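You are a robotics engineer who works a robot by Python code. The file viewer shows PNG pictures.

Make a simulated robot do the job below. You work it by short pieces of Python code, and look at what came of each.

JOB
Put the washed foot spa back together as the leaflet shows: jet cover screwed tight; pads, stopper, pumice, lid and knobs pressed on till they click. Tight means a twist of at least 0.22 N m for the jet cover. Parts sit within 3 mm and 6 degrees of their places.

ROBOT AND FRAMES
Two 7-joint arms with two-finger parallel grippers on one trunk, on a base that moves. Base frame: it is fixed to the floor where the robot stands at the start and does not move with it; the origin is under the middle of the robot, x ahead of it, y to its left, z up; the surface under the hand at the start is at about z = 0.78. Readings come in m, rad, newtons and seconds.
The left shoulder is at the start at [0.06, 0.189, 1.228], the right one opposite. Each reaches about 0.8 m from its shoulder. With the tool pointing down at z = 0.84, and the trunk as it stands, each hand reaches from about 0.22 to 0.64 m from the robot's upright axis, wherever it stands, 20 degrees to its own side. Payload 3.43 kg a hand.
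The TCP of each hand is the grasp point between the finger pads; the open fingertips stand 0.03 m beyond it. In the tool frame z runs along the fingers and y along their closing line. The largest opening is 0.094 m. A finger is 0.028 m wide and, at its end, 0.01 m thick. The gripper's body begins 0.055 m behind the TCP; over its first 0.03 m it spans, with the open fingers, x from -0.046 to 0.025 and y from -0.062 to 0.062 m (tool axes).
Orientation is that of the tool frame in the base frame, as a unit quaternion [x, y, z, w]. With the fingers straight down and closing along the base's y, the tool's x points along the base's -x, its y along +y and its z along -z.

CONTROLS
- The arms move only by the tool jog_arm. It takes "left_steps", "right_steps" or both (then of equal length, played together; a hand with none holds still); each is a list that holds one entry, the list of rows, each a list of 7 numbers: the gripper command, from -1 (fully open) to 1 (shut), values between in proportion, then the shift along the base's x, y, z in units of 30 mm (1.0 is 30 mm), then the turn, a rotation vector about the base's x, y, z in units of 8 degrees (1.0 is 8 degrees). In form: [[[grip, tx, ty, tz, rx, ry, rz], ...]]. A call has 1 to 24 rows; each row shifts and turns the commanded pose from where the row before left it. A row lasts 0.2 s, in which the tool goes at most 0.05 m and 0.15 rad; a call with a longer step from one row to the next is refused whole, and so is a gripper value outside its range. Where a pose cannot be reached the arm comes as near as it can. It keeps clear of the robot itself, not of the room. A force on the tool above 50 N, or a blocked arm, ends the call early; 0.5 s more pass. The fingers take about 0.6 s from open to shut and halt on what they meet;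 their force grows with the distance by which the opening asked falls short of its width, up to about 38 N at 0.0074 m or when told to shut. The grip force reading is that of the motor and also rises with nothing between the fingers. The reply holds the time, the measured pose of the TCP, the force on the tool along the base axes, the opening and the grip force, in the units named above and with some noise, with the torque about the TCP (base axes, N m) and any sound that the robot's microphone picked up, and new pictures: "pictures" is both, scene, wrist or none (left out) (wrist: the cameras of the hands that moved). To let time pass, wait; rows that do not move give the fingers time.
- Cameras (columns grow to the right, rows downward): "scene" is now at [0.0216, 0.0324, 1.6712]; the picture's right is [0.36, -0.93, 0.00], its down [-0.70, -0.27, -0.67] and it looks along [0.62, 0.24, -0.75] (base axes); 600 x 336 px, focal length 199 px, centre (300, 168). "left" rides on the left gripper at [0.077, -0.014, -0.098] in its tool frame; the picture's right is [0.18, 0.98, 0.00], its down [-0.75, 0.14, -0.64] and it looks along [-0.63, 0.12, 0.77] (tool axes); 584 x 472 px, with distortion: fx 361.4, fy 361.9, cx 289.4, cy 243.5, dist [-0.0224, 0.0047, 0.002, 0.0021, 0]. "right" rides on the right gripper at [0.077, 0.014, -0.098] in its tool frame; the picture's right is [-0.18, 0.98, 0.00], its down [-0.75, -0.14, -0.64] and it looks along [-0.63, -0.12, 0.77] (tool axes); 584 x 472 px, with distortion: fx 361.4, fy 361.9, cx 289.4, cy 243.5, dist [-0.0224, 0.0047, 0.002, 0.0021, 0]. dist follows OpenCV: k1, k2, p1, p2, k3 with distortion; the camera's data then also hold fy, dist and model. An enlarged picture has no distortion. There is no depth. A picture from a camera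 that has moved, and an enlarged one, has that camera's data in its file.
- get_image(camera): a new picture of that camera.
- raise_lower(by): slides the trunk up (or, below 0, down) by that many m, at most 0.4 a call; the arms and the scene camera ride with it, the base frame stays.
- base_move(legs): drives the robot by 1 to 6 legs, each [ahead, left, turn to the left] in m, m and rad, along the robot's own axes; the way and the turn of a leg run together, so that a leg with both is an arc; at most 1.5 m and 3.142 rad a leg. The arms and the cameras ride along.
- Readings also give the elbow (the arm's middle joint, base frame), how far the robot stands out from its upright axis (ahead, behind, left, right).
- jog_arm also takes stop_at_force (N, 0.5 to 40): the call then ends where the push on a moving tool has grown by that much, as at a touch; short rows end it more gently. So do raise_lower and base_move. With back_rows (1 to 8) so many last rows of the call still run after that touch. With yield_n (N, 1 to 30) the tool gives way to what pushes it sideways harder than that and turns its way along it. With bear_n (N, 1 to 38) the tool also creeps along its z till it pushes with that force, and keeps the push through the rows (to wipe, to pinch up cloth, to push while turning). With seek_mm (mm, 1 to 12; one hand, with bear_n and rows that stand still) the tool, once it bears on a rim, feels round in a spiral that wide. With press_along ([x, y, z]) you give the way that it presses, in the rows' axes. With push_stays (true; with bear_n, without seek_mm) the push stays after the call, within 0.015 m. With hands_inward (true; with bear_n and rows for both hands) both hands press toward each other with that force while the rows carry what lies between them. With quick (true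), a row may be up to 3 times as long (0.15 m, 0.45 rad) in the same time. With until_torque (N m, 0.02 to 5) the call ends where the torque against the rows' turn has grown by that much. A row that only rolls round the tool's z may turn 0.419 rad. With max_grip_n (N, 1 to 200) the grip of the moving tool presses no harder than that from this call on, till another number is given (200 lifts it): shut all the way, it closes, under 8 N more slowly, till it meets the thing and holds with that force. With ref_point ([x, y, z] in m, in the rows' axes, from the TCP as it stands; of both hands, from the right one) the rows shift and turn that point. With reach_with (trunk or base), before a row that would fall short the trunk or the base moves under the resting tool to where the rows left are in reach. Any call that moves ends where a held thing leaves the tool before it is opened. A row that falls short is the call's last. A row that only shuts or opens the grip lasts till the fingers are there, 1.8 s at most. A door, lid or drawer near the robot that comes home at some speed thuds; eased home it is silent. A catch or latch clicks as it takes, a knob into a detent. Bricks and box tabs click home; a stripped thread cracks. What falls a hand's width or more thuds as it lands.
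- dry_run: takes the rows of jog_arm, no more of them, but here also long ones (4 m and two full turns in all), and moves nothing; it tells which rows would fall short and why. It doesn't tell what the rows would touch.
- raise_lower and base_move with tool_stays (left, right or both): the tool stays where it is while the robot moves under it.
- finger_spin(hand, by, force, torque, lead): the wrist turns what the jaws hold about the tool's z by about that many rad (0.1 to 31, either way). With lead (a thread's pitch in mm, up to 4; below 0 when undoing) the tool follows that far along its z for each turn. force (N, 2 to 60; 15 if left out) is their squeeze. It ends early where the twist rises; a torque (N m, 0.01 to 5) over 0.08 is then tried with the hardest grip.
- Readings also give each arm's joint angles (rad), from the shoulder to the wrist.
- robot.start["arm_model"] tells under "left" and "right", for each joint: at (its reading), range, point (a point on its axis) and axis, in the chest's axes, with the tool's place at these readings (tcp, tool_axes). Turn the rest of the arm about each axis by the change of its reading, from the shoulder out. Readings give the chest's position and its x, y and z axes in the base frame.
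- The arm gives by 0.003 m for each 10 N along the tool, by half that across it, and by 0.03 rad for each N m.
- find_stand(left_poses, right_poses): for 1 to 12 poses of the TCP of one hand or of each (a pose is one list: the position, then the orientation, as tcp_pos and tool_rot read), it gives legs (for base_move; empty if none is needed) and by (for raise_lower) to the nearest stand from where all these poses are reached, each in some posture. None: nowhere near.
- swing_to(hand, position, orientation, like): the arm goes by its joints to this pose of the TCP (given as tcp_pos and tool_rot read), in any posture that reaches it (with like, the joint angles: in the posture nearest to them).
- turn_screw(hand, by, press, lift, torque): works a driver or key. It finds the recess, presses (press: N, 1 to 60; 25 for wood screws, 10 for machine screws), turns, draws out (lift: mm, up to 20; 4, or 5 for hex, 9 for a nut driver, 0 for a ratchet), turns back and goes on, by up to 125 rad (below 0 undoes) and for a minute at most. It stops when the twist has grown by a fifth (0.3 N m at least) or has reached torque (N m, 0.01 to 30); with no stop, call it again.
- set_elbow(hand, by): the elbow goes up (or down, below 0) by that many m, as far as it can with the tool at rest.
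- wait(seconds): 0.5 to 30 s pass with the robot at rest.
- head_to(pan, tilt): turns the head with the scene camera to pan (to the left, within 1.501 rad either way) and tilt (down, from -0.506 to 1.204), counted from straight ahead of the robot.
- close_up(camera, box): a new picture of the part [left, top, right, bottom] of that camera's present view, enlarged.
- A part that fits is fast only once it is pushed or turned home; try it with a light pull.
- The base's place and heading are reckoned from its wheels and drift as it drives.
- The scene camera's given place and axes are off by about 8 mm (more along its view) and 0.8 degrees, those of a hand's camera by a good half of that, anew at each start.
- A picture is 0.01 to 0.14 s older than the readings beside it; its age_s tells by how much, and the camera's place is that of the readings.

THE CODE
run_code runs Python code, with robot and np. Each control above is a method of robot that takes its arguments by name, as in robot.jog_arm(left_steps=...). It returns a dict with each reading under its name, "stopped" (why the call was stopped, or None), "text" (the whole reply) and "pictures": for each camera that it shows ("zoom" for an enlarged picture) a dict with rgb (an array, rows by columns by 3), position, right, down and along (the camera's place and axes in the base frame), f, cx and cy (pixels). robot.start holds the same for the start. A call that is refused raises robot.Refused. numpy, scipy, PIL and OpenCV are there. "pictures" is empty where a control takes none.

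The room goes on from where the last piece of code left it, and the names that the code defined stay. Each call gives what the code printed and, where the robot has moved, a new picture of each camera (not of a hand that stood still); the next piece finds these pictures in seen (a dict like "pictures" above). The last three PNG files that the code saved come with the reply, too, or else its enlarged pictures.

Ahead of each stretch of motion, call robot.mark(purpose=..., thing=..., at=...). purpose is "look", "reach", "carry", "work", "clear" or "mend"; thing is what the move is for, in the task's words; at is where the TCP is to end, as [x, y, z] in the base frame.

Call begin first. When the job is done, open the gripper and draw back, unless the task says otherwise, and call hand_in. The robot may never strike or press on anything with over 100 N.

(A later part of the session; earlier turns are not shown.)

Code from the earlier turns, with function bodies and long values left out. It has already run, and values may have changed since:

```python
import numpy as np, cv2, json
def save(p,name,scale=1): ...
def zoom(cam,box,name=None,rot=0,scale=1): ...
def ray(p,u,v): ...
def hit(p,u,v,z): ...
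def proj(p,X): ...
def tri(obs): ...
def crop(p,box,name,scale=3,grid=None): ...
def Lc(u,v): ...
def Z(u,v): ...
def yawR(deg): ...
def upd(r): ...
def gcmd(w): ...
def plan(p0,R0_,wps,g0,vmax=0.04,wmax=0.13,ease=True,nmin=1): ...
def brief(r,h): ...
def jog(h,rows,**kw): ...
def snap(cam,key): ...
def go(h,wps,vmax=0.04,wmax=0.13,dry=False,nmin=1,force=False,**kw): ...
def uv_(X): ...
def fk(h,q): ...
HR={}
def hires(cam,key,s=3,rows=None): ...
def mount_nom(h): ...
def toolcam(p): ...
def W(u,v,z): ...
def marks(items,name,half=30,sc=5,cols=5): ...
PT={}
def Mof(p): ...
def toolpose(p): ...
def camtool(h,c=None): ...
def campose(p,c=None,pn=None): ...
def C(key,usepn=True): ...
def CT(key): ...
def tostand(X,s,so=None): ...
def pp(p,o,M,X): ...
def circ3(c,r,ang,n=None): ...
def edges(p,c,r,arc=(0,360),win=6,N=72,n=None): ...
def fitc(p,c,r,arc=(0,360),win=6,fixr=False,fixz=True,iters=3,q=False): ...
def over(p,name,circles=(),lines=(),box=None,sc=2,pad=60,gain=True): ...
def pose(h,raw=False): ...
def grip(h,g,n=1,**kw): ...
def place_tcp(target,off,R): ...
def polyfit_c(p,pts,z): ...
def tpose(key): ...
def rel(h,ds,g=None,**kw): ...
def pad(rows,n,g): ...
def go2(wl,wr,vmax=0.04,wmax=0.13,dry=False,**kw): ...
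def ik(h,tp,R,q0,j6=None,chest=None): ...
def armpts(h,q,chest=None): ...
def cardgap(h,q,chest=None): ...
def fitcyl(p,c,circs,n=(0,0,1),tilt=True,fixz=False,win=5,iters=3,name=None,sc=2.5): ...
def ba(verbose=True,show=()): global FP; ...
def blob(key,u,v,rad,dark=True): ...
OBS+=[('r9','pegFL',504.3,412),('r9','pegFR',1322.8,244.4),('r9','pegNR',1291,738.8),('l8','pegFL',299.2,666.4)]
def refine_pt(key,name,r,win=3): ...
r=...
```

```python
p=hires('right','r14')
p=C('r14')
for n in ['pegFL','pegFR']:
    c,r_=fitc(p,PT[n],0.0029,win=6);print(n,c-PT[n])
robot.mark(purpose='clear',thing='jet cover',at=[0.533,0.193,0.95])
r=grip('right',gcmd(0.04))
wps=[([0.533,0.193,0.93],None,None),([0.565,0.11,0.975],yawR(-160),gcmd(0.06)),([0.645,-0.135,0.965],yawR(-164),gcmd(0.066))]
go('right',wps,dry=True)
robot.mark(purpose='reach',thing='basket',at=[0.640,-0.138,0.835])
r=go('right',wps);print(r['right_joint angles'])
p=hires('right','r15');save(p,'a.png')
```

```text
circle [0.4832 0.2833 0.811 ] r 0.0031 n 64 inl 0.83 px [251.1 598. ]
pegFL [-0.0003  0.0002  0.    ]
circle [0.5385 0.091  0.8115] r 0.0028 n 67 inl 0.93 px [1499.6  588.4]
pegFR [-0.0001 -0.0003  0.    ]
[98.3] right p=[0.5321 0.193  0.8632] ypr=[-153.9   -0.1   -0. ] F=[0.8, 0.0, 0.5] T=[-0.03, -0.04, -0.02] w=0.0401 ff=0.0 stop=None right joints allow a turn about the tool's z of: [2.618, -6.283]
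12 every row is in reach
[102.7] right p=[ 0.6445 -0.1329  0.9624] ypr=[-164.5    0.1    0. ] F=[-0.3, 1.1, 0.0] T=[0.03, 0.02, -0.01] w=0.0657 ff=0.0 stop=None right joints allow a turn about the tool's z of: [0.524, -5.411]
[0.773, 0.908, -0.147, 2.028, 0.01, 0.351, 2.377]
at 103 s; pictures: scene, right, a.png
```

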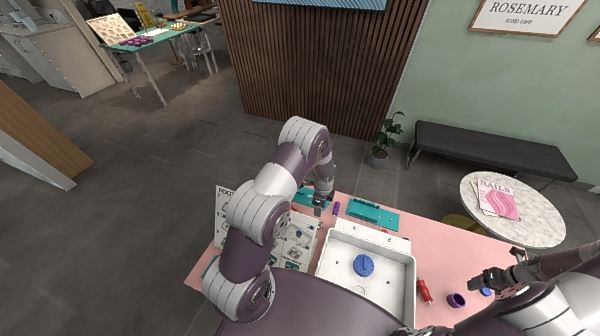

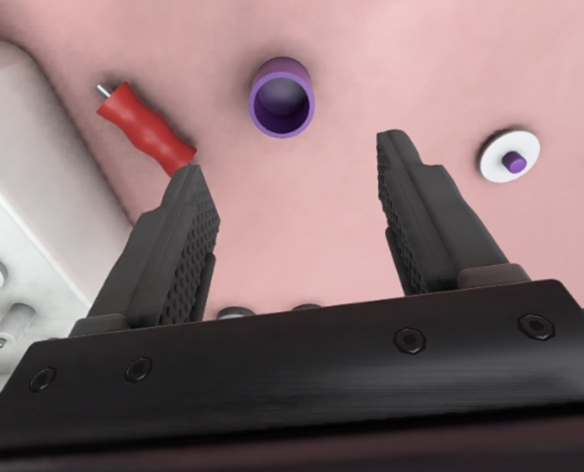

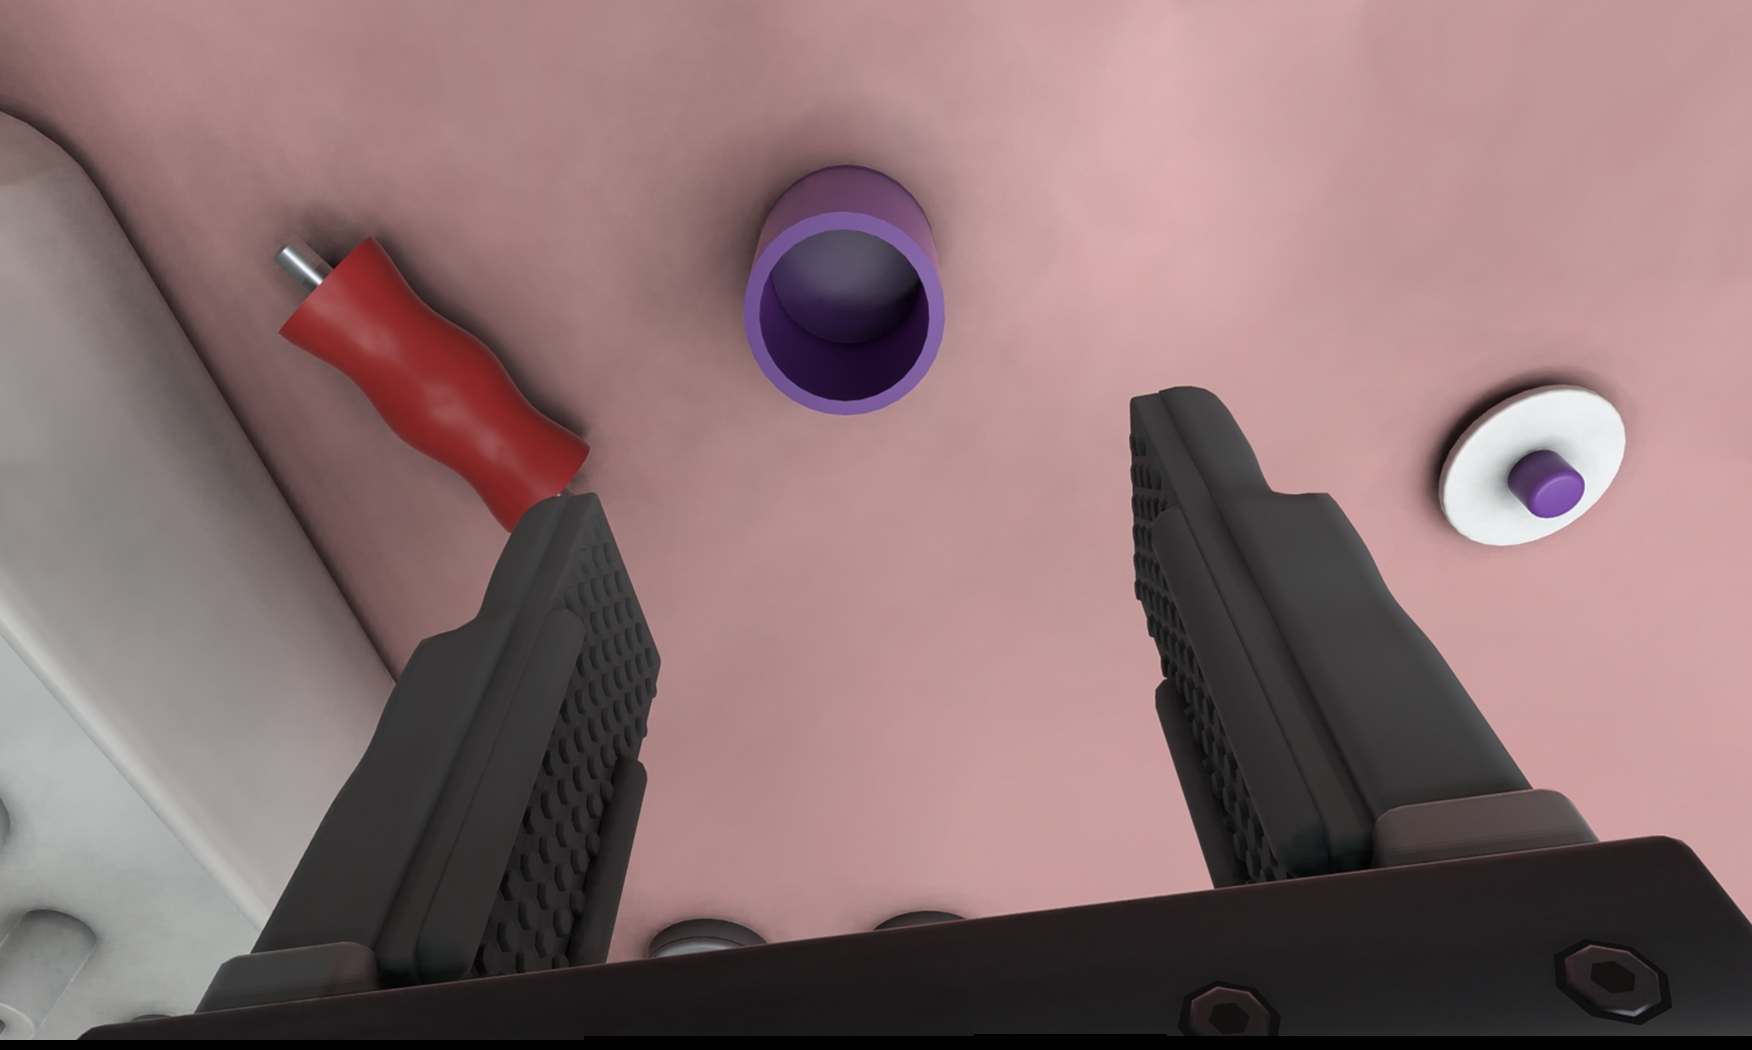

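```python
ZT=0.7795
def upright(p,toppts,botpt,z0=0.81,name=None,win=4,arc=(0,360)):
    """upright cylinder on the table from its top circle and a point on its foot"""
    c,r_=polyfit_c(p,toppts,z0);c,r_=fitc(p,c,r_,win=win,arc=arc,q=True);o=np.array(p['position']);B=hit(p,*botpt,ZT)
    def f(z):
        k=(o[2]-z)/(o[2]-z0);cc=o+(c-o)*k;return np.linalg.norm(B[:2]-cc[:2])-r_*k,cc,r_*k
    from scipy.optimize import brentq
    zs=np.linspace(0.781,0.85,70);fs=np.array([f(z)[0] for z in zs]);i=np.nonzero(fs[:-1]*fs[1:]<0)[0][0];z=brentq(lambda z:f(z)[0],zs[i],zs[i+1]);_,cc,rr=f(z)
    print('upright',cc,uv_(cc),'r %.4f h %.4f'%(rr,z-ZT))
    if name: over(p,name,[(cc,rr),([cc[0],cc[1],ZT],rr)],sc=3)
    return cc,rr
bk=upright(C('r15'),[(744,315),(845,212),(945,310),(846,414)],(847,165.5),name='a.png')
pm=upright(C('l8'),[(746,285),(846,186),(945,290),(848,392)],(848,174.5),z0=0.795,name='b.png')
for k,pts in [('l5',[(288,205),(395,96),(558,260),(460,374)]),('l6',[(74,350),(180,208),(455,420),(330,563)]),('l7',[(4,385),(120,268),(420,490),(270,633)]),('l8',[(45,830),(110,802),(216,865),(160,911)])]:
    p=C(k);c,r_=polyfit_c(p,pts,0.807);c,r_=fitc(p,c,r_,win=7);OBS.append((k,'bring',*proj(p,c)[0]))
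ba(show=('bring',))
p=C('l6');a=fitc(p,PT['bring'],0.0275,win=4);b=fitc(p,PT['bring'],0.0225,win=6);over(p,'c.png',[a,b,([*b[0][:2],0.799],b[1])],sc=2.5)
```

```text
upright [ 0.6347 -0.1276  0.818 ] [ 0.5744 -0.2986  0.818 ] r 0.0221 h 0.0385
a.png box [683, 105, 1004, 474] sc 2.98
upright [0.5817 0.4396 0.7941] [0.6808 0.2611 0.7941] r 0.0235 h 0.0146
b.png box [686, 114, 1003, 452] sc 3.00
circle [0.4425 0.1675 0.807 ] r 0.0268 n 72 inl 1.00 px [424.9 245.3]
circle [0.4425 0.1678 0.807 ] r 0.0267 n 72 inl 1.00 px [260.  404.6]
circle [0.443  0.1673 0.807 ] r 0.0272 n 33 inl 0.73 px [215.6 472.2]
circle [0.4424 0.1691 0.807 ] r 0.0267 n 72 inl 0.99 px [131.1 859.8]
left [ 6.4  -4.64 -3.68  5.98  0.29  2.31] +- [0.35 0.24 0.79 1.38 1.87 1.04]
right [-4.86 -1.27  2.49  1.38 -4.01  1.82] +- [0.37 0.25 0.77 1.45 1.9  1.13]
rms 0.39 stands {}
bring [0.4423 0.1671 0.8063] [0.4 0.6 1.2]
circle [0.4423 0.1672 0.8063] r 0.0269 n 72 inl 1.00 px [259.9 404.6]
circle [0.4423 0.1672 0.8063] r 0.0227 n 72 inl 1.00 px [259.9 404.6]
c.png box [0, 145, 509, 624] sc 2.30
at 103 s; pictures: a.png, b.png, c.png
```

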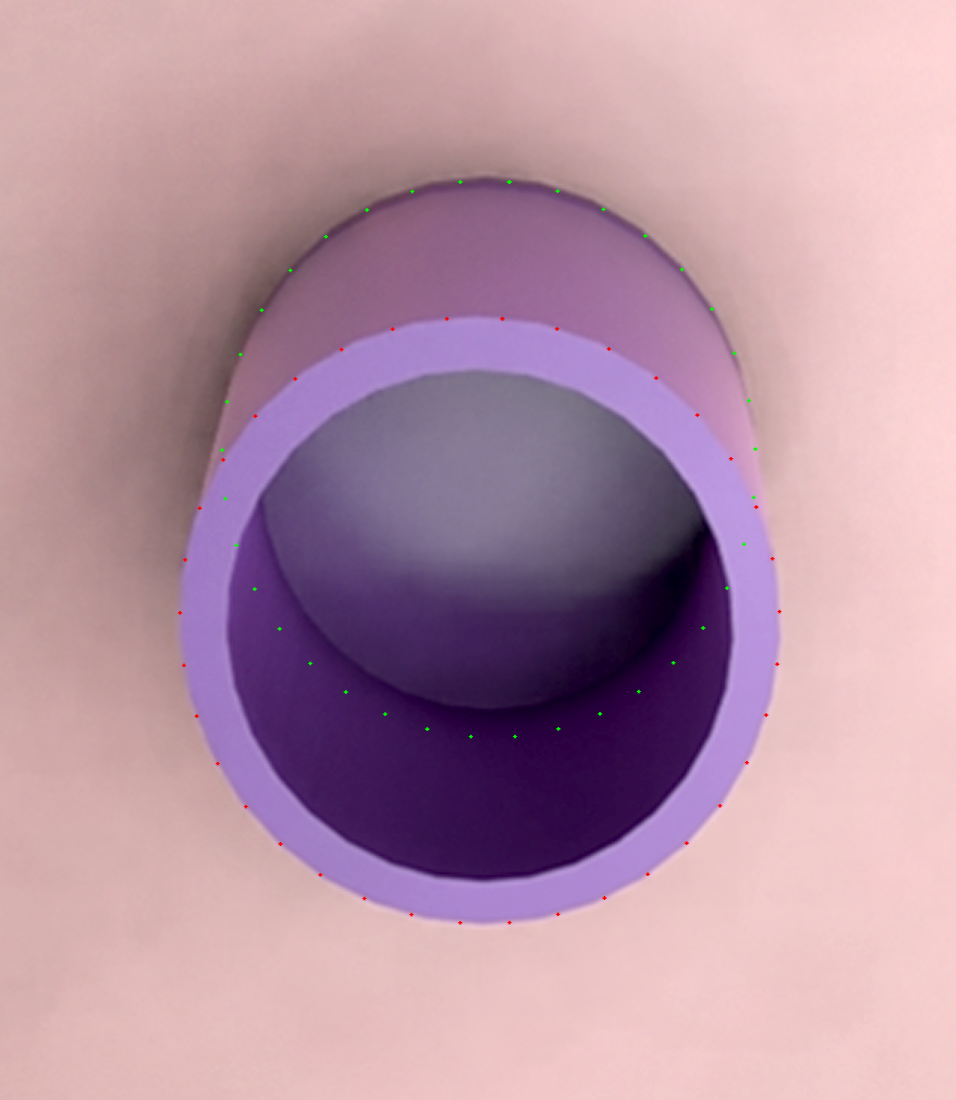

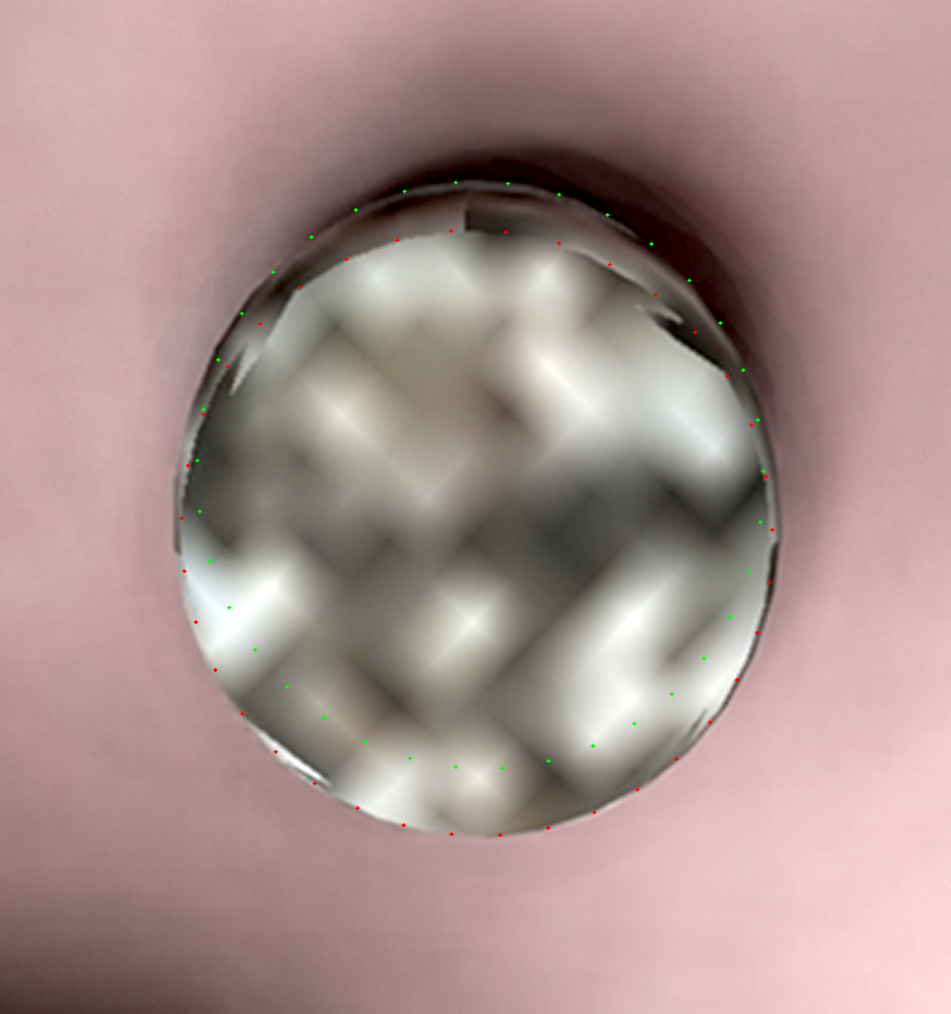

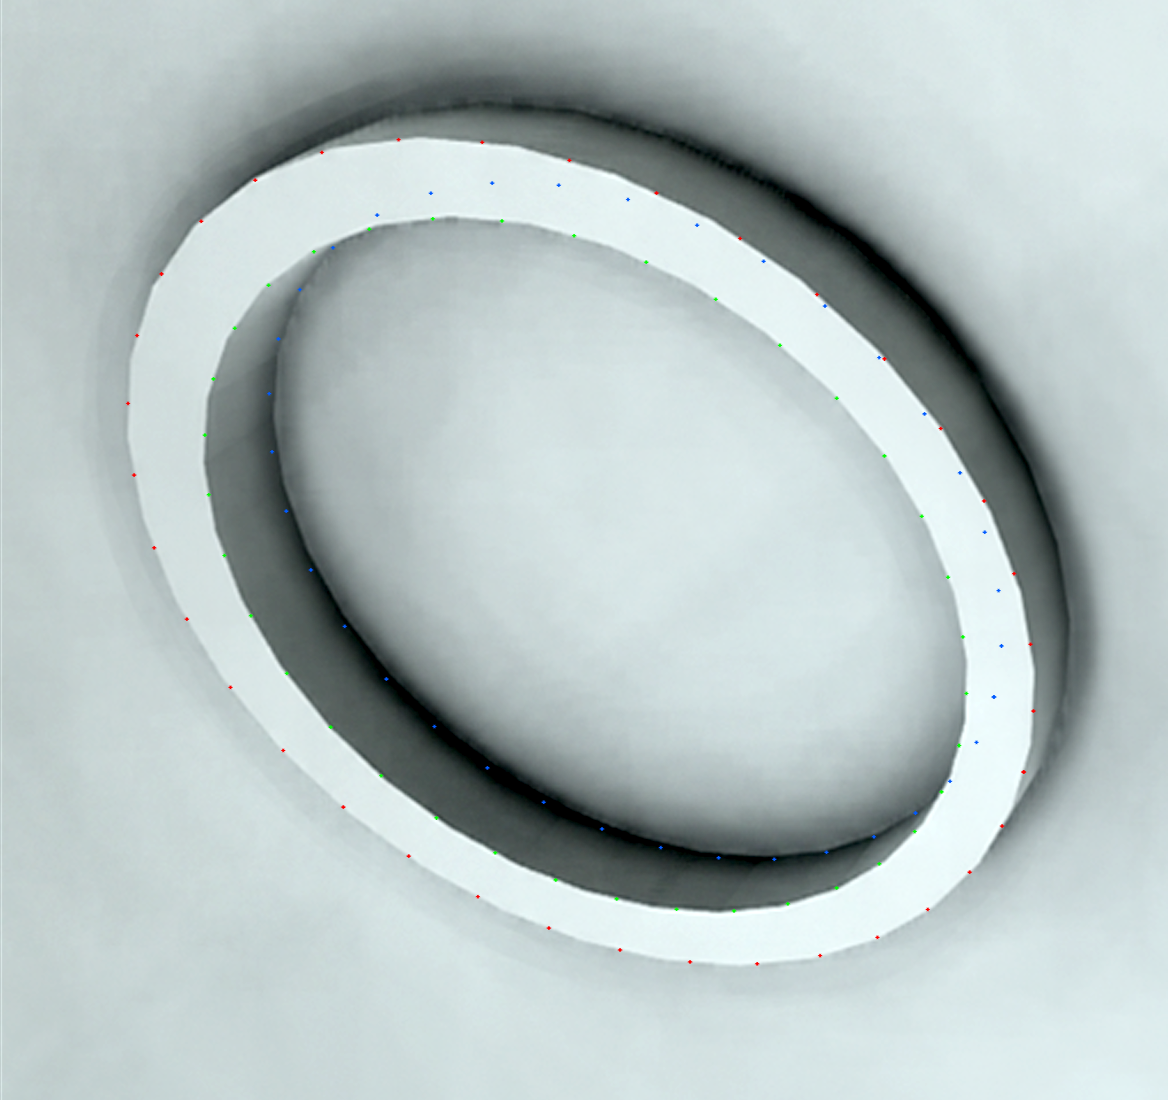

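```python
c=bk[0]
r=go('right',[([c[0],c[1],0.88],yawR(-152),gcmd(0.06)),([c[0],c[1],0.8305],yawR(-150),None)],vmax=0.035)
p=hires('right','r16');q=CT('r16');tp,R=toolpose(p);c0=R.T@(c-tp);print(c0)
hc,hn=fitcyl(q,c0,[(0.022,0,(-100,100)),(0.0188,0,(0,360)),(0.022,0.039,(-45,45))],tilt=False,win=10,name='a.png')
```

```text
[104.3] right p=[ 0.6327 -0.1273  0.831 ] ypr=[-150.     0.1   -0.1] F=[0.1, 0.8, -0.2] T=[0.04, 0.0, 0.03] w=0.06 ff=0.0 stop=None right joints allow a turn about the tool's z of: [0.873, -5.236]
[-0.0012 -0.0005  0.0138]
cyl [-0.0008  0.0002  0.0127] tilt deg [0.01 0.  ] inl 0.99 165
a.png box [634, 259, 1122, 815] sc 1.98
at 104 s; pictures: scene, right, a.png
```

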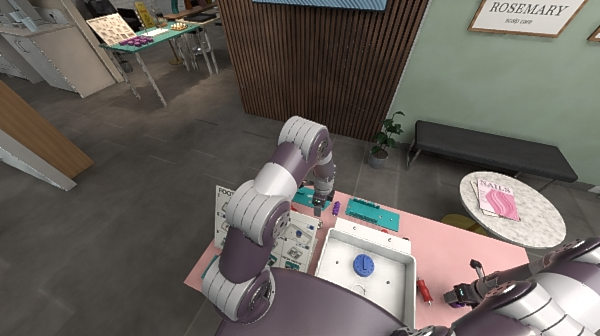

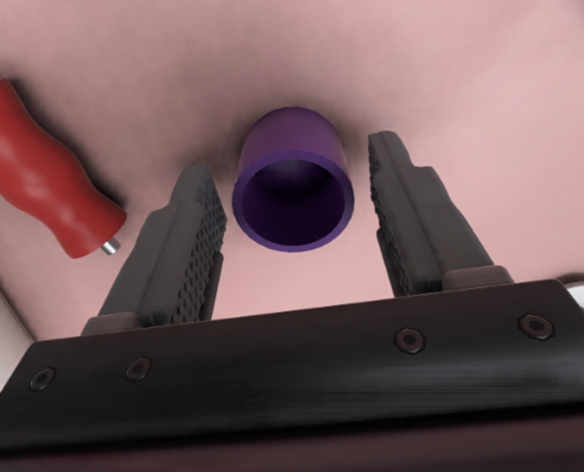

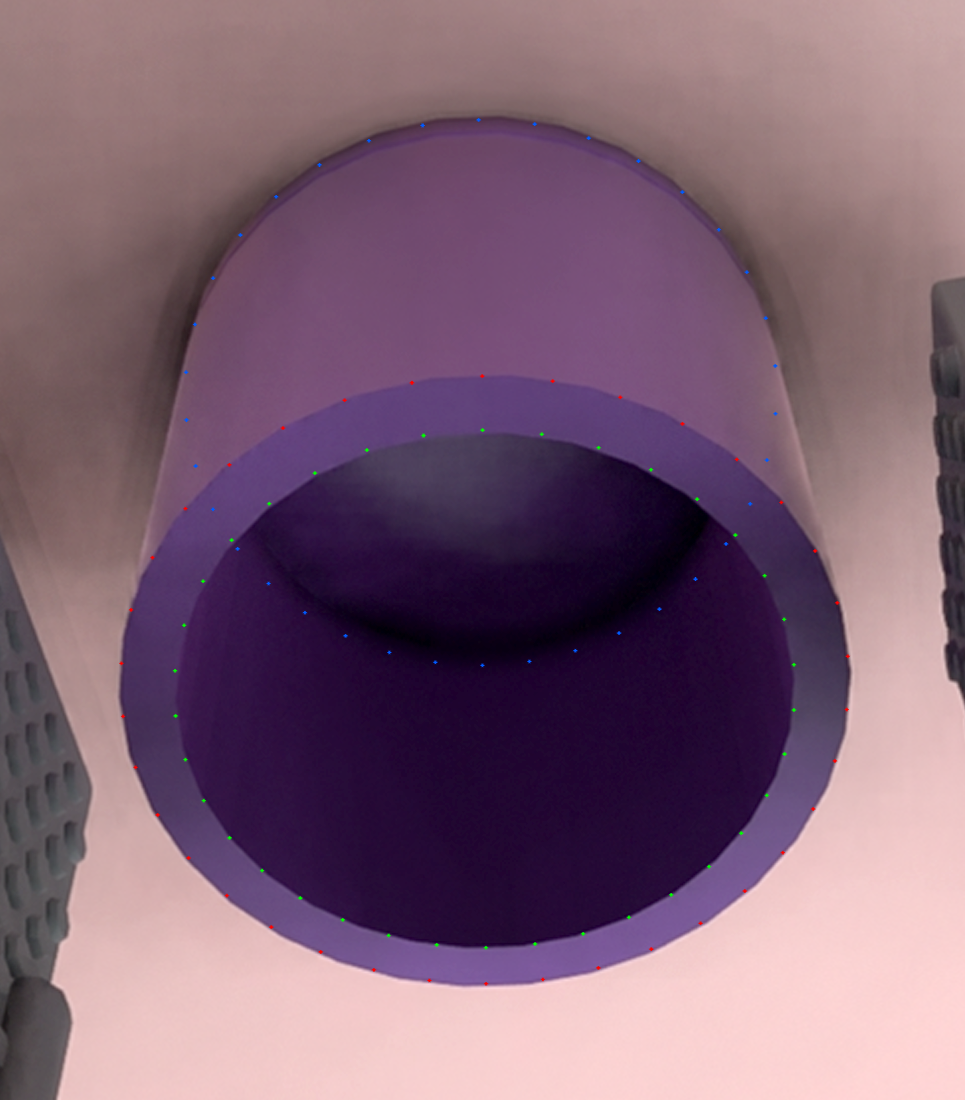

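```python
b=PT['bring']
wps=[([0.6335,-0.127,0.92],None),([0.60,-0.07,0.97],yawR(-140)),([0.49,0.11,0.97],yawR(-115)),([b[0],b[1],0.93],yawR(-110)),([b[0],b[1],0.866],None)]
ok=go('right',wps,dry=True)
if ok:
    robot.mark(purpose='carry',thing='basket',at=[float(b[0]),float(b[1]),0.851])
    r=grip('right',1.0,max_grip_n=15)
    r=go('right',wps);print(r['right_joint angles'])
    p=hires('right','r17');save(p,'a.png')
```

```text
15 every row is in reach
[105.6] right p=[ 0.6332 -0.1273  0.8313] ypr=[-149.8   -0.1   -0.1] F=[0.6, 1.2, 0.3] T=[0.04, 0.06, 0.01] w=0.042 ff=15.3 stop=None right joints allow a turn about the tool's z of: [0.873, -5.236]
[109.1] right p=[0.4363 0.1684 0.8658] ypr=[-110.4    0.4    0.3] F=[-1.2, 0.1, 0.6] T=[-0.01, 0.02, -0.03] w=0.042 ff=15.0 stop=None right joints allow a turn about the tool's z of: [0.349, -5.585]
[-0.438, 0.909, 0.429, 2.332, 0.005, -0.538, 2.651]
at 109 s; pictures: scene, right, a.png
```

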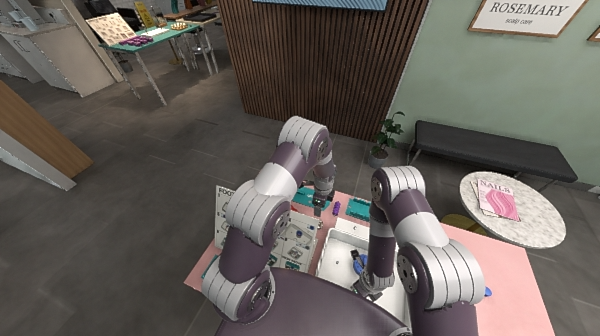

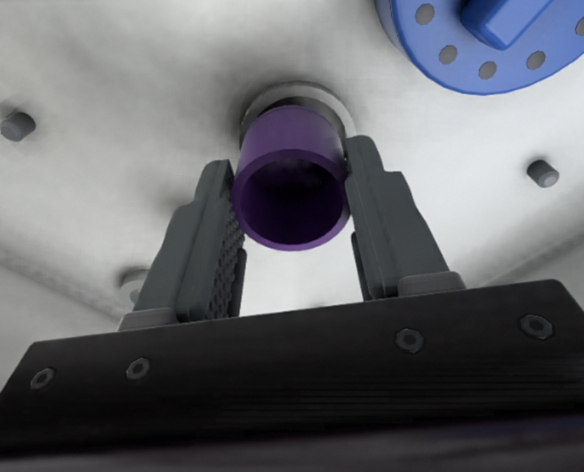

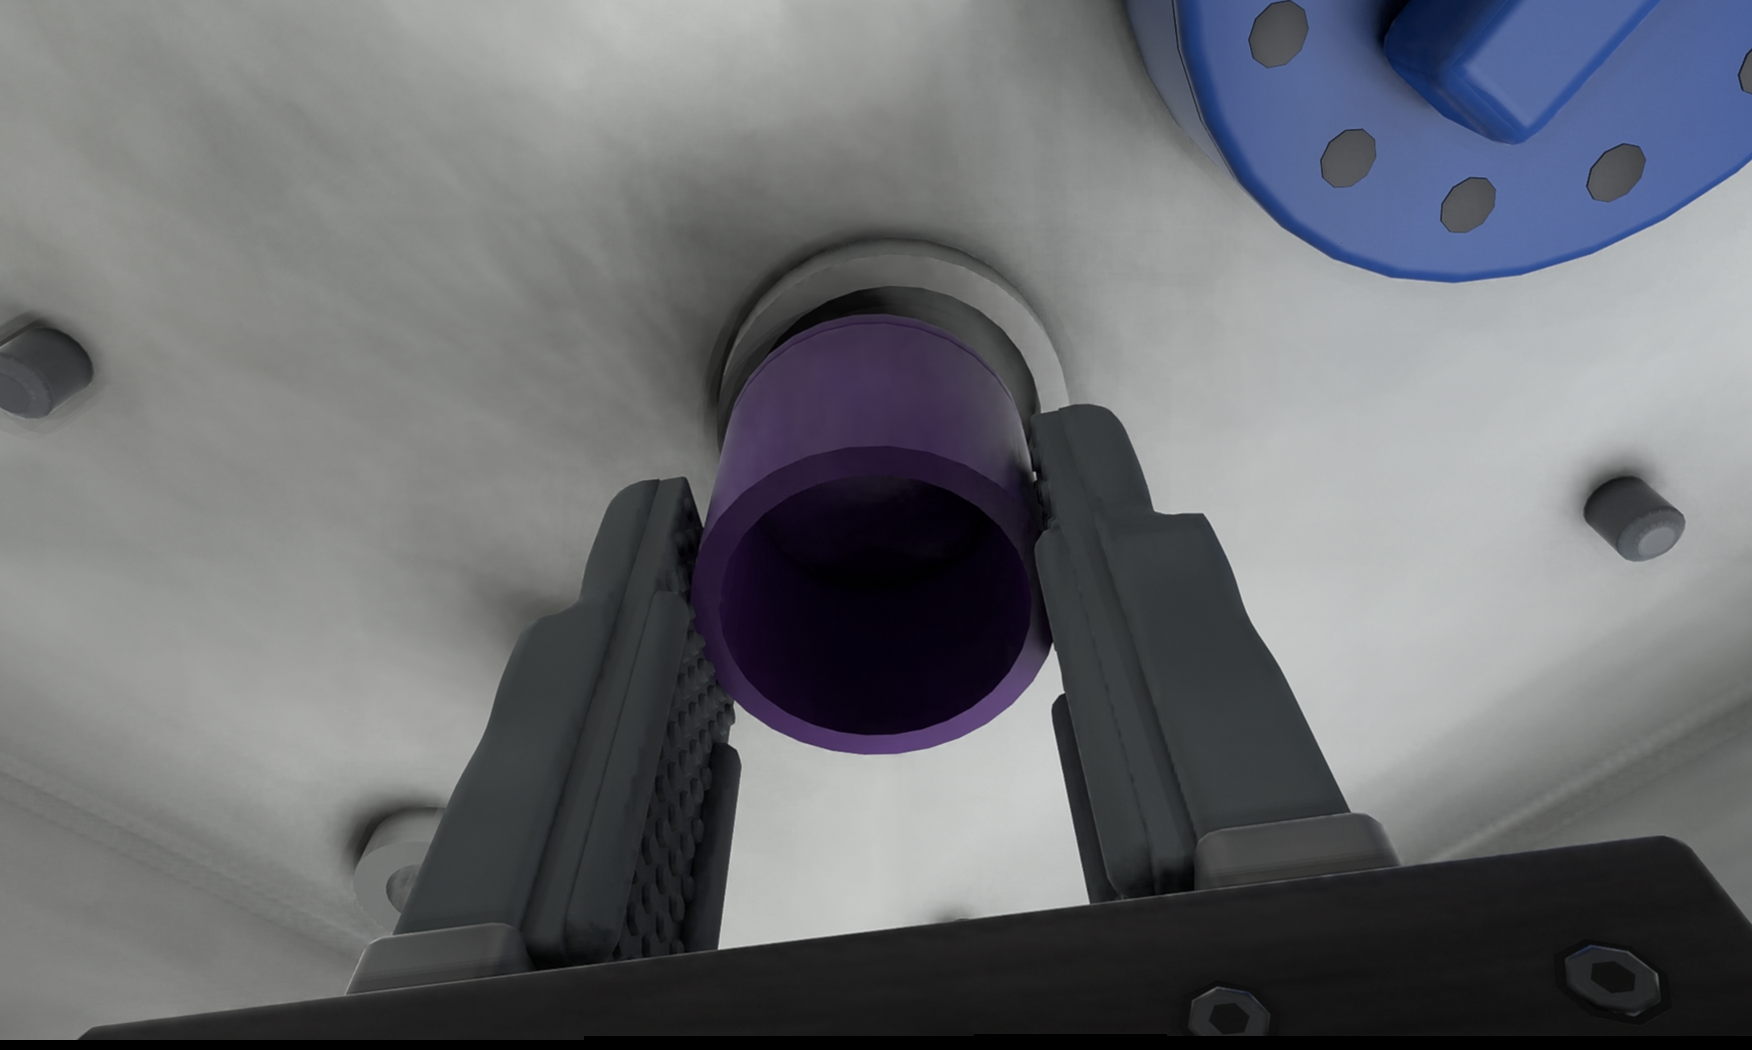

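```python
q=CT('r17');tp,R=toolpose(HR['r17'])
hc,hn=fitcyl(q,hc,[(0.022,0,(-70,70)),(0.022,0,(130,230)),(0.0187,0,(0,360)),(0.022,0.0395,(-55,55))],tilt=True,win=5,name='a.png')
z=(R.T@(PT['bring']-tp))[2]
c0,r_=polyfit_c(q,[(790,335),(890,287),(985,318),(1035,390)],z);print(c0,r_,R.T@(PT['bring']-tp))
sc_,sn_=fitcyl(q,c0,[(0.0269,0,(-60,85)),(0.0227,0,(-35,85)),(0.0269,0.008,(-50,40))],tilt=False,win=5,name='b.png')
p=C('r17');c,r_=fitc(p,hit(p,1657,539,0.8115),0.0029,win=3)
OBS+=[('r17','pegFR',*proj(p,c)[0]),('r17','bring',*proj(q,sc_)[0]),('r17','pegNL',11,393)]
ba(show=('bring',))
tp,R=tpose('r17');bot=hc+0.0395*hn;print('bottom',bot,'ring',sc_,R.T@(PT['bring']-tp))
```

```text
cyl [-0.0006 -0.0002  0.0131] tilt deg [-0.2  -0.18] inl 0.99 163
a.png box [631, 257, 1118, 813] sc 1.98
[0.0007 0.0035 0.0595] 0.021512437659087145 [0.0005 0.004  0.0595]
cyl [0.0002 0.0035 0.061 ] tilt deg [-0. -0.] inl 1.00 61
b.png box [660, 170, 1132, 641] sc 2.34
circle [0.5368 0.0918 0.8115] r 0.0029 n 63 inl 0.86 px [1657.9  541.4]
left [ 6.61 -4.65 -3.76  5.91 -0.55  2.53] +- [0.34 0.24 0.78 1.37 1.81 1.02]
right [-4.76 -1.35  2.26  0.97 -3.63  1.18] +- [0.36 0.24 0.76 1.39 1.89 1.12]
rms 0.43 stands {}
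bring [0.4425 0.1678 0.807 ] [0.4 0.5 1.1]
pn r17 [ 0.6  0.4  1.3  0.1 -0.   1.6]
bottom [-0.0007 -0.0003  0.0526] ring [0.0002 0.0035 0.061 ] [0.0006 0.0035 0.0601]
at 109 s; pictures: a.png, b.png
```

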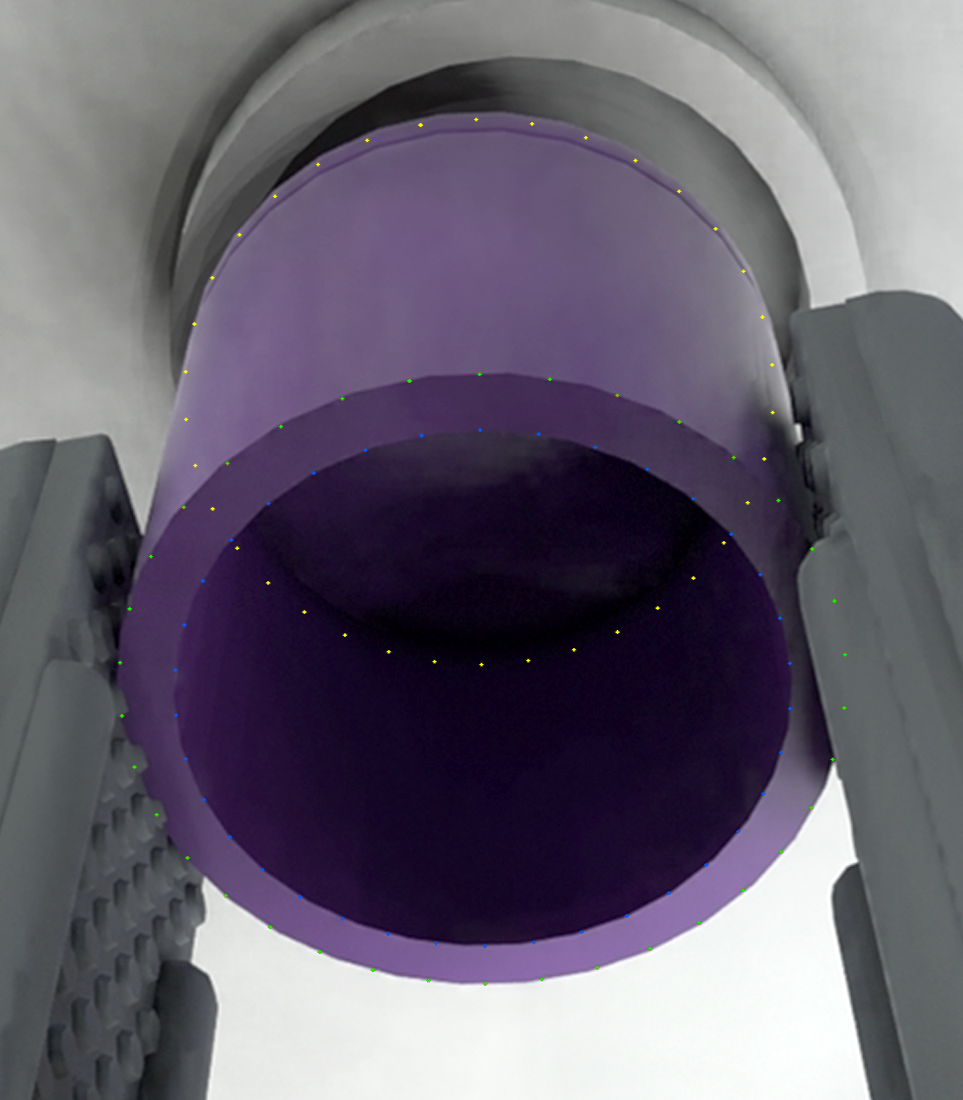

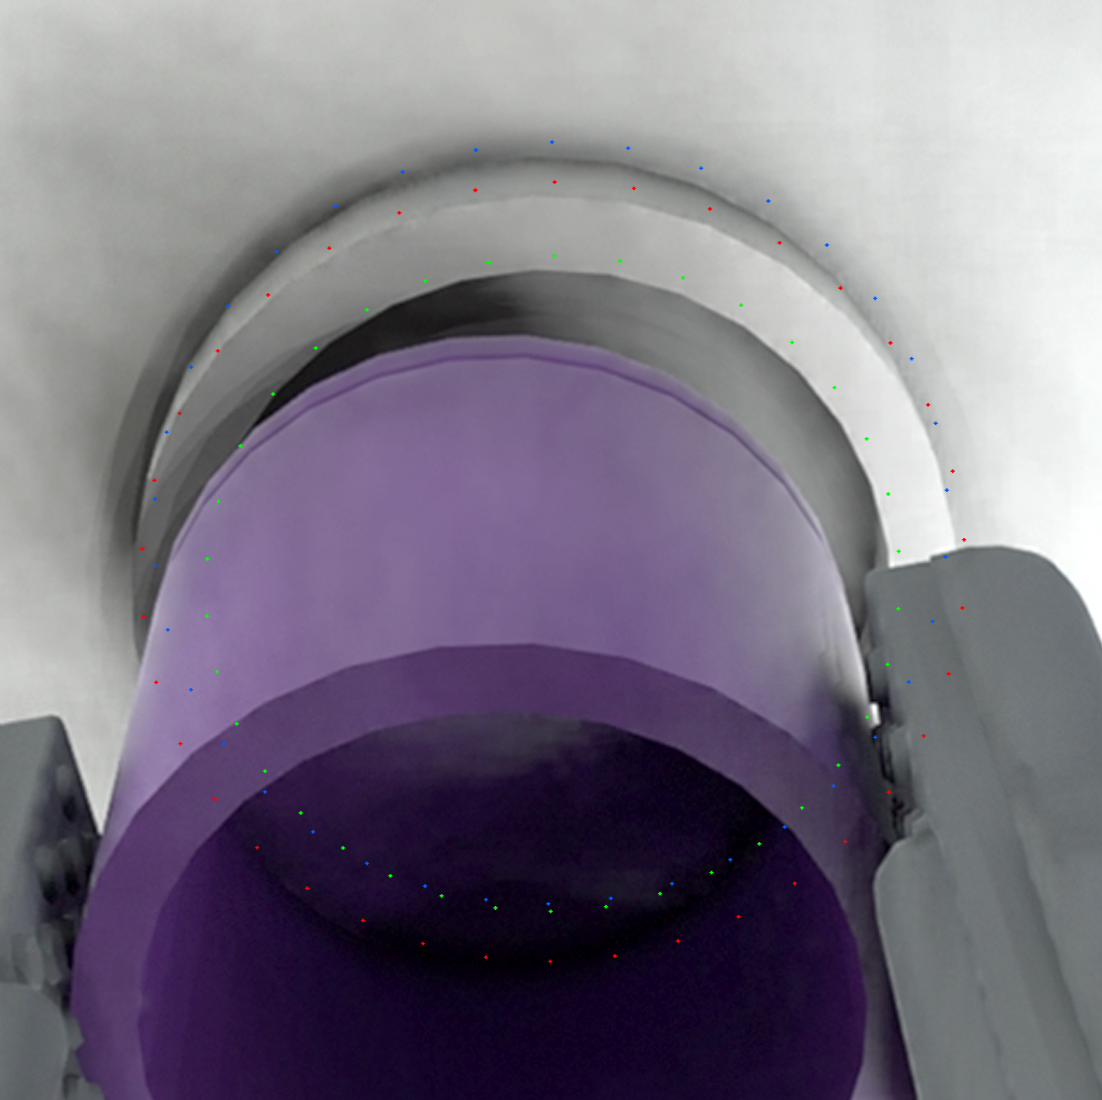

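```python
def gradimg(p):
    if 'G' not in HR[p['key']]:
        im=np.log(cv2.GaussianBlur(p['rgb'].astype(np.float32),(0,0),1.0)+12)
        HR[p['key']]['G']=(cv2.Sobel(im,cv2.CV_32F,1,0)/8,cv2.Sobel(im,cv2.CV_32F,0,1)/8)
    return HR[p['key']]['G']
def coarse(p,pts,tans,rng=16,cap=0.04):
    a=proj(p,pts);t=proj(p,pts+tans*1e-4)-a;nn=np.stack([t[:,1],-t[:,0]],1);nn/=np.linalg.norm(nn,axis=1)[:,None]
    gx,gy=gradimg(p);H,Wd=gx.shape[:2];best=(-1,0,0)
    for du in range(-rng,rng+1):
        for dv in range(-rng,rng+1):
            x=np.clip(np.round(a[:,0]+du).astype(int),0,Wd-1);y=np.clip(np.round(a[:,1]+dv).astype(int),0,H-1)
            s=np.minimum(np.linalg.norm(gx[y,x]*nn[:,:1]+gy[y,x]*nn[:,1:],axis=1),cap).mean()
            if s>best[0]: best=(s,du,dv)
    return best
def snapcyl(p,c,circs,n=(0,0,1),rng=16,**kw):
    n=np.array(n,float);P=[];T=[]
    for r,dz,arc in circs:
        ang=np.radians(np.arange(arc[0],arc[1],3.));a=circ3(np.array(c)+dz*n,r,ang,n);P.append(a);T.append((circ3(np.array(c)+dz*n,r,ang+1e-3,n)-a)/r/1e-3)
    s,du,dv=coarse(p,np.vstack(P),np.vstack(T),rng);u,v=proj(p,c)[0];c2=hit(p,u+du,v+dv,c[2]);print('coarse',du,dv,'%.3f'%s)
    kw.setdefault('win',3);return fitcyl(p,c2,circs,n=n,**kw)
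OBS=[o for o in OBS if not(o[0]=='r17' and o[1]=='bring')]
sc_,sn_=snapcyl(q,sc_,[(0.0269,0,(-85,75)),(0.0227,0,(-85,35)),(0.0269,0.008,(-40,60))],tilt=False,name='b.png')
OBS+=[('r17','bring',*proj(q,sc_)[0])]
ba(show=('bring',))
tp,R=tpose('r17');print('bottom',bot,'ring',sc_,R.T@(PT['bring']-tp))
```

```text
coarse -4 7 0.036
cyl [-0.0003  0.0029  0.0601] tilt deg [-0. -0.] inl 1.00 87
b.png box [656, 177, 1129, 647] sc 2.34
left [ 6.5  -4.66 -3.92  6.02  0.65  2.35] +- [0.34 0.24 0.78 1.37 1.81 1.02]
right [-4.69 -1.36  2.24  0.66 -4.08  1.47] +- [0.36 0.24 0.76 1.38 1.89 1.11]
rms 0.40 stands {}
bring [0.442  0.1669 0.8059] [0.4 0.5 1.1]
pn r17 [ 1.   0.3  0.7 -0.1 -0.4  0.3]
bottom [-0.0007 -0.0003  0.0526] ring [-0.0003  0.0029  0.0601] [-0.0004  0.0029  0.0604]
at 109 s; pictures: b.png
```

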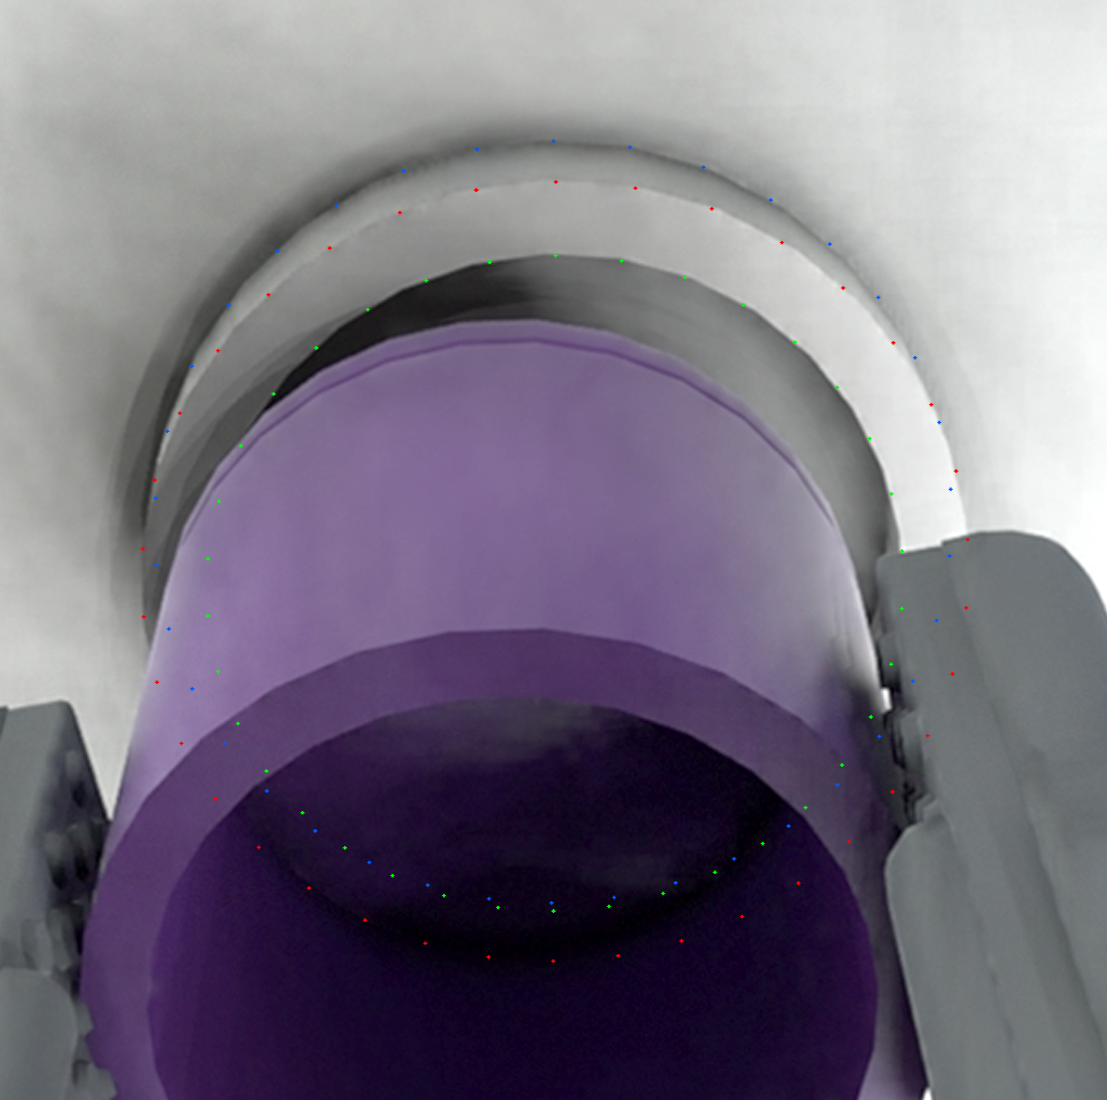

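```python
d=R@np.array([0.0002,0.0032,0])
r=rel('right',[[d[0],d[1],-0.002],[0,0,-0.002],[0,0,-0.002],[0,0,-0.002],[0,0,-0.003],[0,0,-0.003],[0,0,-0.002],[0,0,-0.002],[0,0,-0.002]],stop_at_force=7)
p=hires('right','r18');crop(p,(560,200,1260,860),'a.png',1);print(toolpose(p)[0]-tp)
```

```text
[110.7] right p=[0.4419 0.1651 0.8578] ypr=[-110.4    0.3    0.2] F=[0.2, 0.6, -1.4] T=[0.01, 0.04, 0.0] w=0.042 ff=15.4 stop=stopped in row 6 (right hand): the force on the tool changed by as much as was asked; the commanded pose now lies on the row's line, as far along as the tool got right joints allow a turn about the tool's z of: [0.349, -5.585] | stopped in row 6 (right hand): the force on the tool changed by as much as was asked; the commanded pose now lies on the row's line, as far along as the tool got
[ 0.0048 -0.0021 -0.0095]
at 111 s; pictures: scene, right, a.png
```

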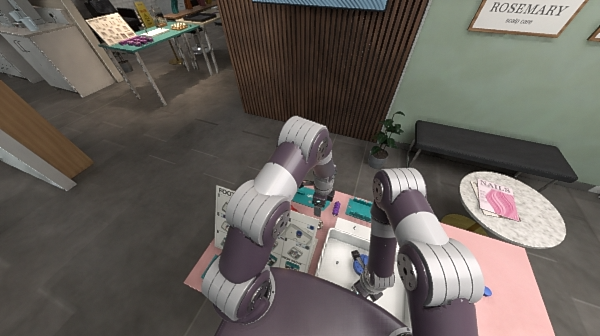

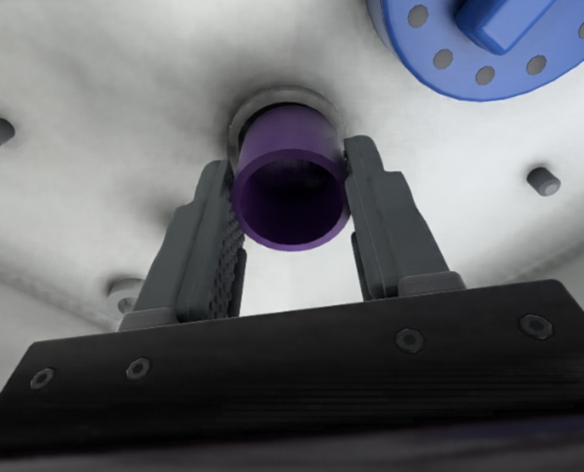

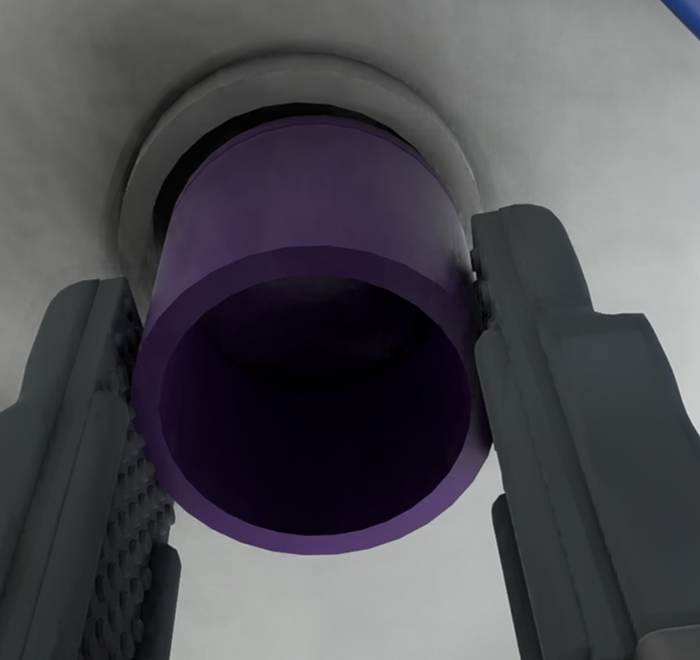

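```python
q=CT('r18');tp,R=toolpose(HR['r18'])
sc_,sn_=snapcyl(q,R.T@(PT['bring']-tp),[(0.0269,0,(-70,90)),(0.0227,0,(-25,85)),(0.0269,0.008,(-40,60))],tilt=False,name='b.png')
print(bot,sc_)
```

```text
coarse 5 -13 0.035
cyl [ 0.0017 -0.0013  0.0499] tilt deg [-0.  0.] inl 1.00 88
b.png box [617, 190, 1109, 675] sc 2.27
[-0.0007 -0.0003  0.0526] [ 0.0017 -0.0013  0.0499]
at 111 s; pictures: b.png
```

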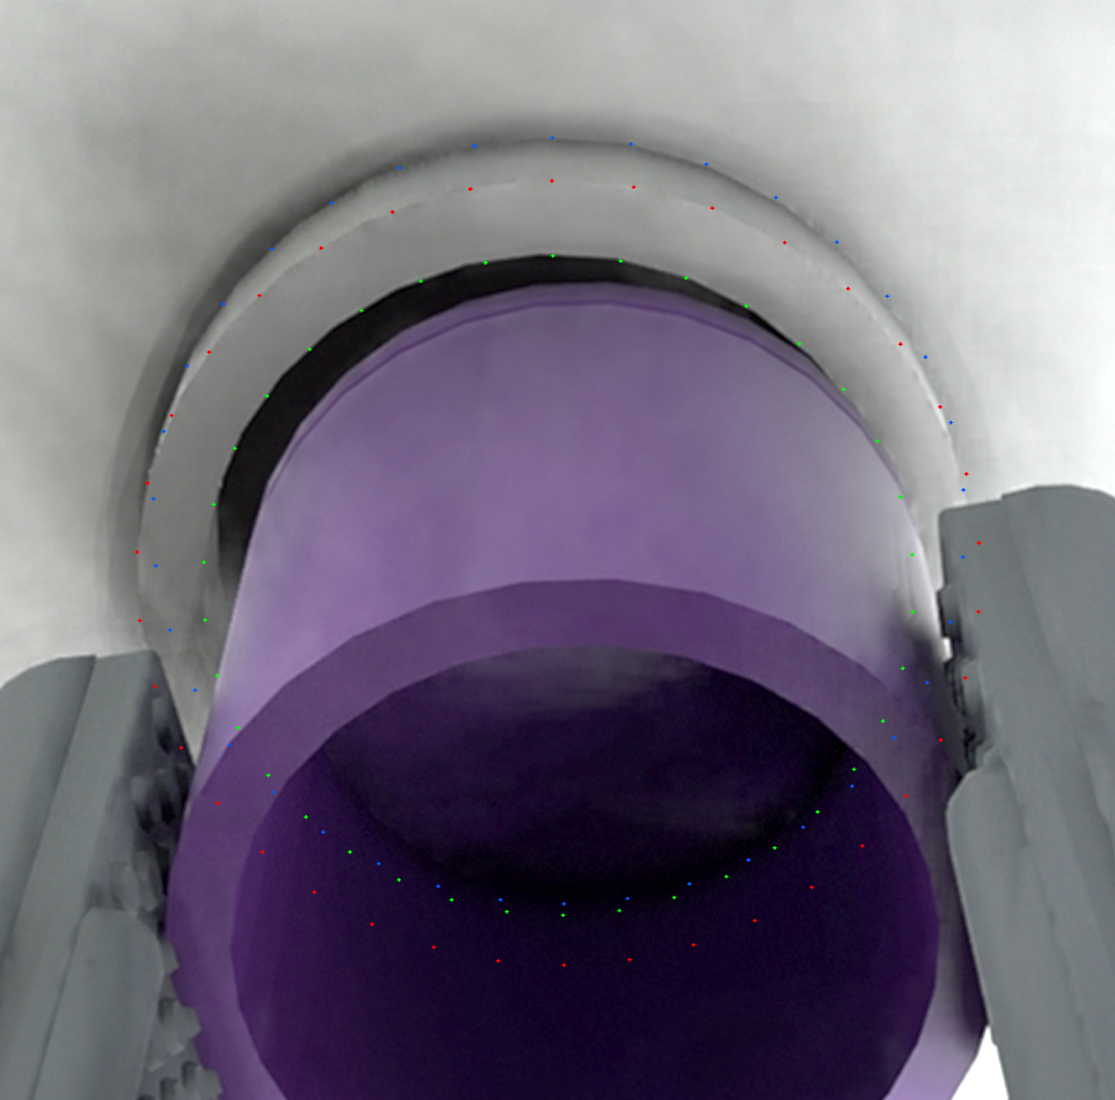

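```python
d=R@np.array([0.0009,-0.0013,0])
r=rel('right',[[d[0],d[1],0.0003],[0,0,-0.001],[0,0,-0.002],[0,0,-0.002],[0,0,-0.002],[0,0,-0.002],[0,0,-0.002],[0,0,-0.002]],stop_at_force=7)
p=hires('right','r19');crop(p,(560,200,1260,860),'a.png',1);print(toolpose(p)[0]-tp)
```

```text
[112.7] right p=[0.4405 0.1678 0.8494] ypr=[-110.4    0.3    0.4] F=[0.1, -0.5, 0.0] T=[-0.01, -0.02, -0.03] w=0.042 ff=15.1 stop=stopped in row 8 (right hand): the force on the tool changed by as much as was asked; the commanded pose now lies on the row's line, as far along as the tool got right joints allow a turn about the tool's z of: [0.349, -5.585] | stopped in row 8 (right hand): the force on the tool changed by as much as was asked; the commanded pose now lies on the row's line, as far along as the tool got
[-0.0025  0.0008 -0.0079]
at 113 s; pictures: scene, right, a.png
```

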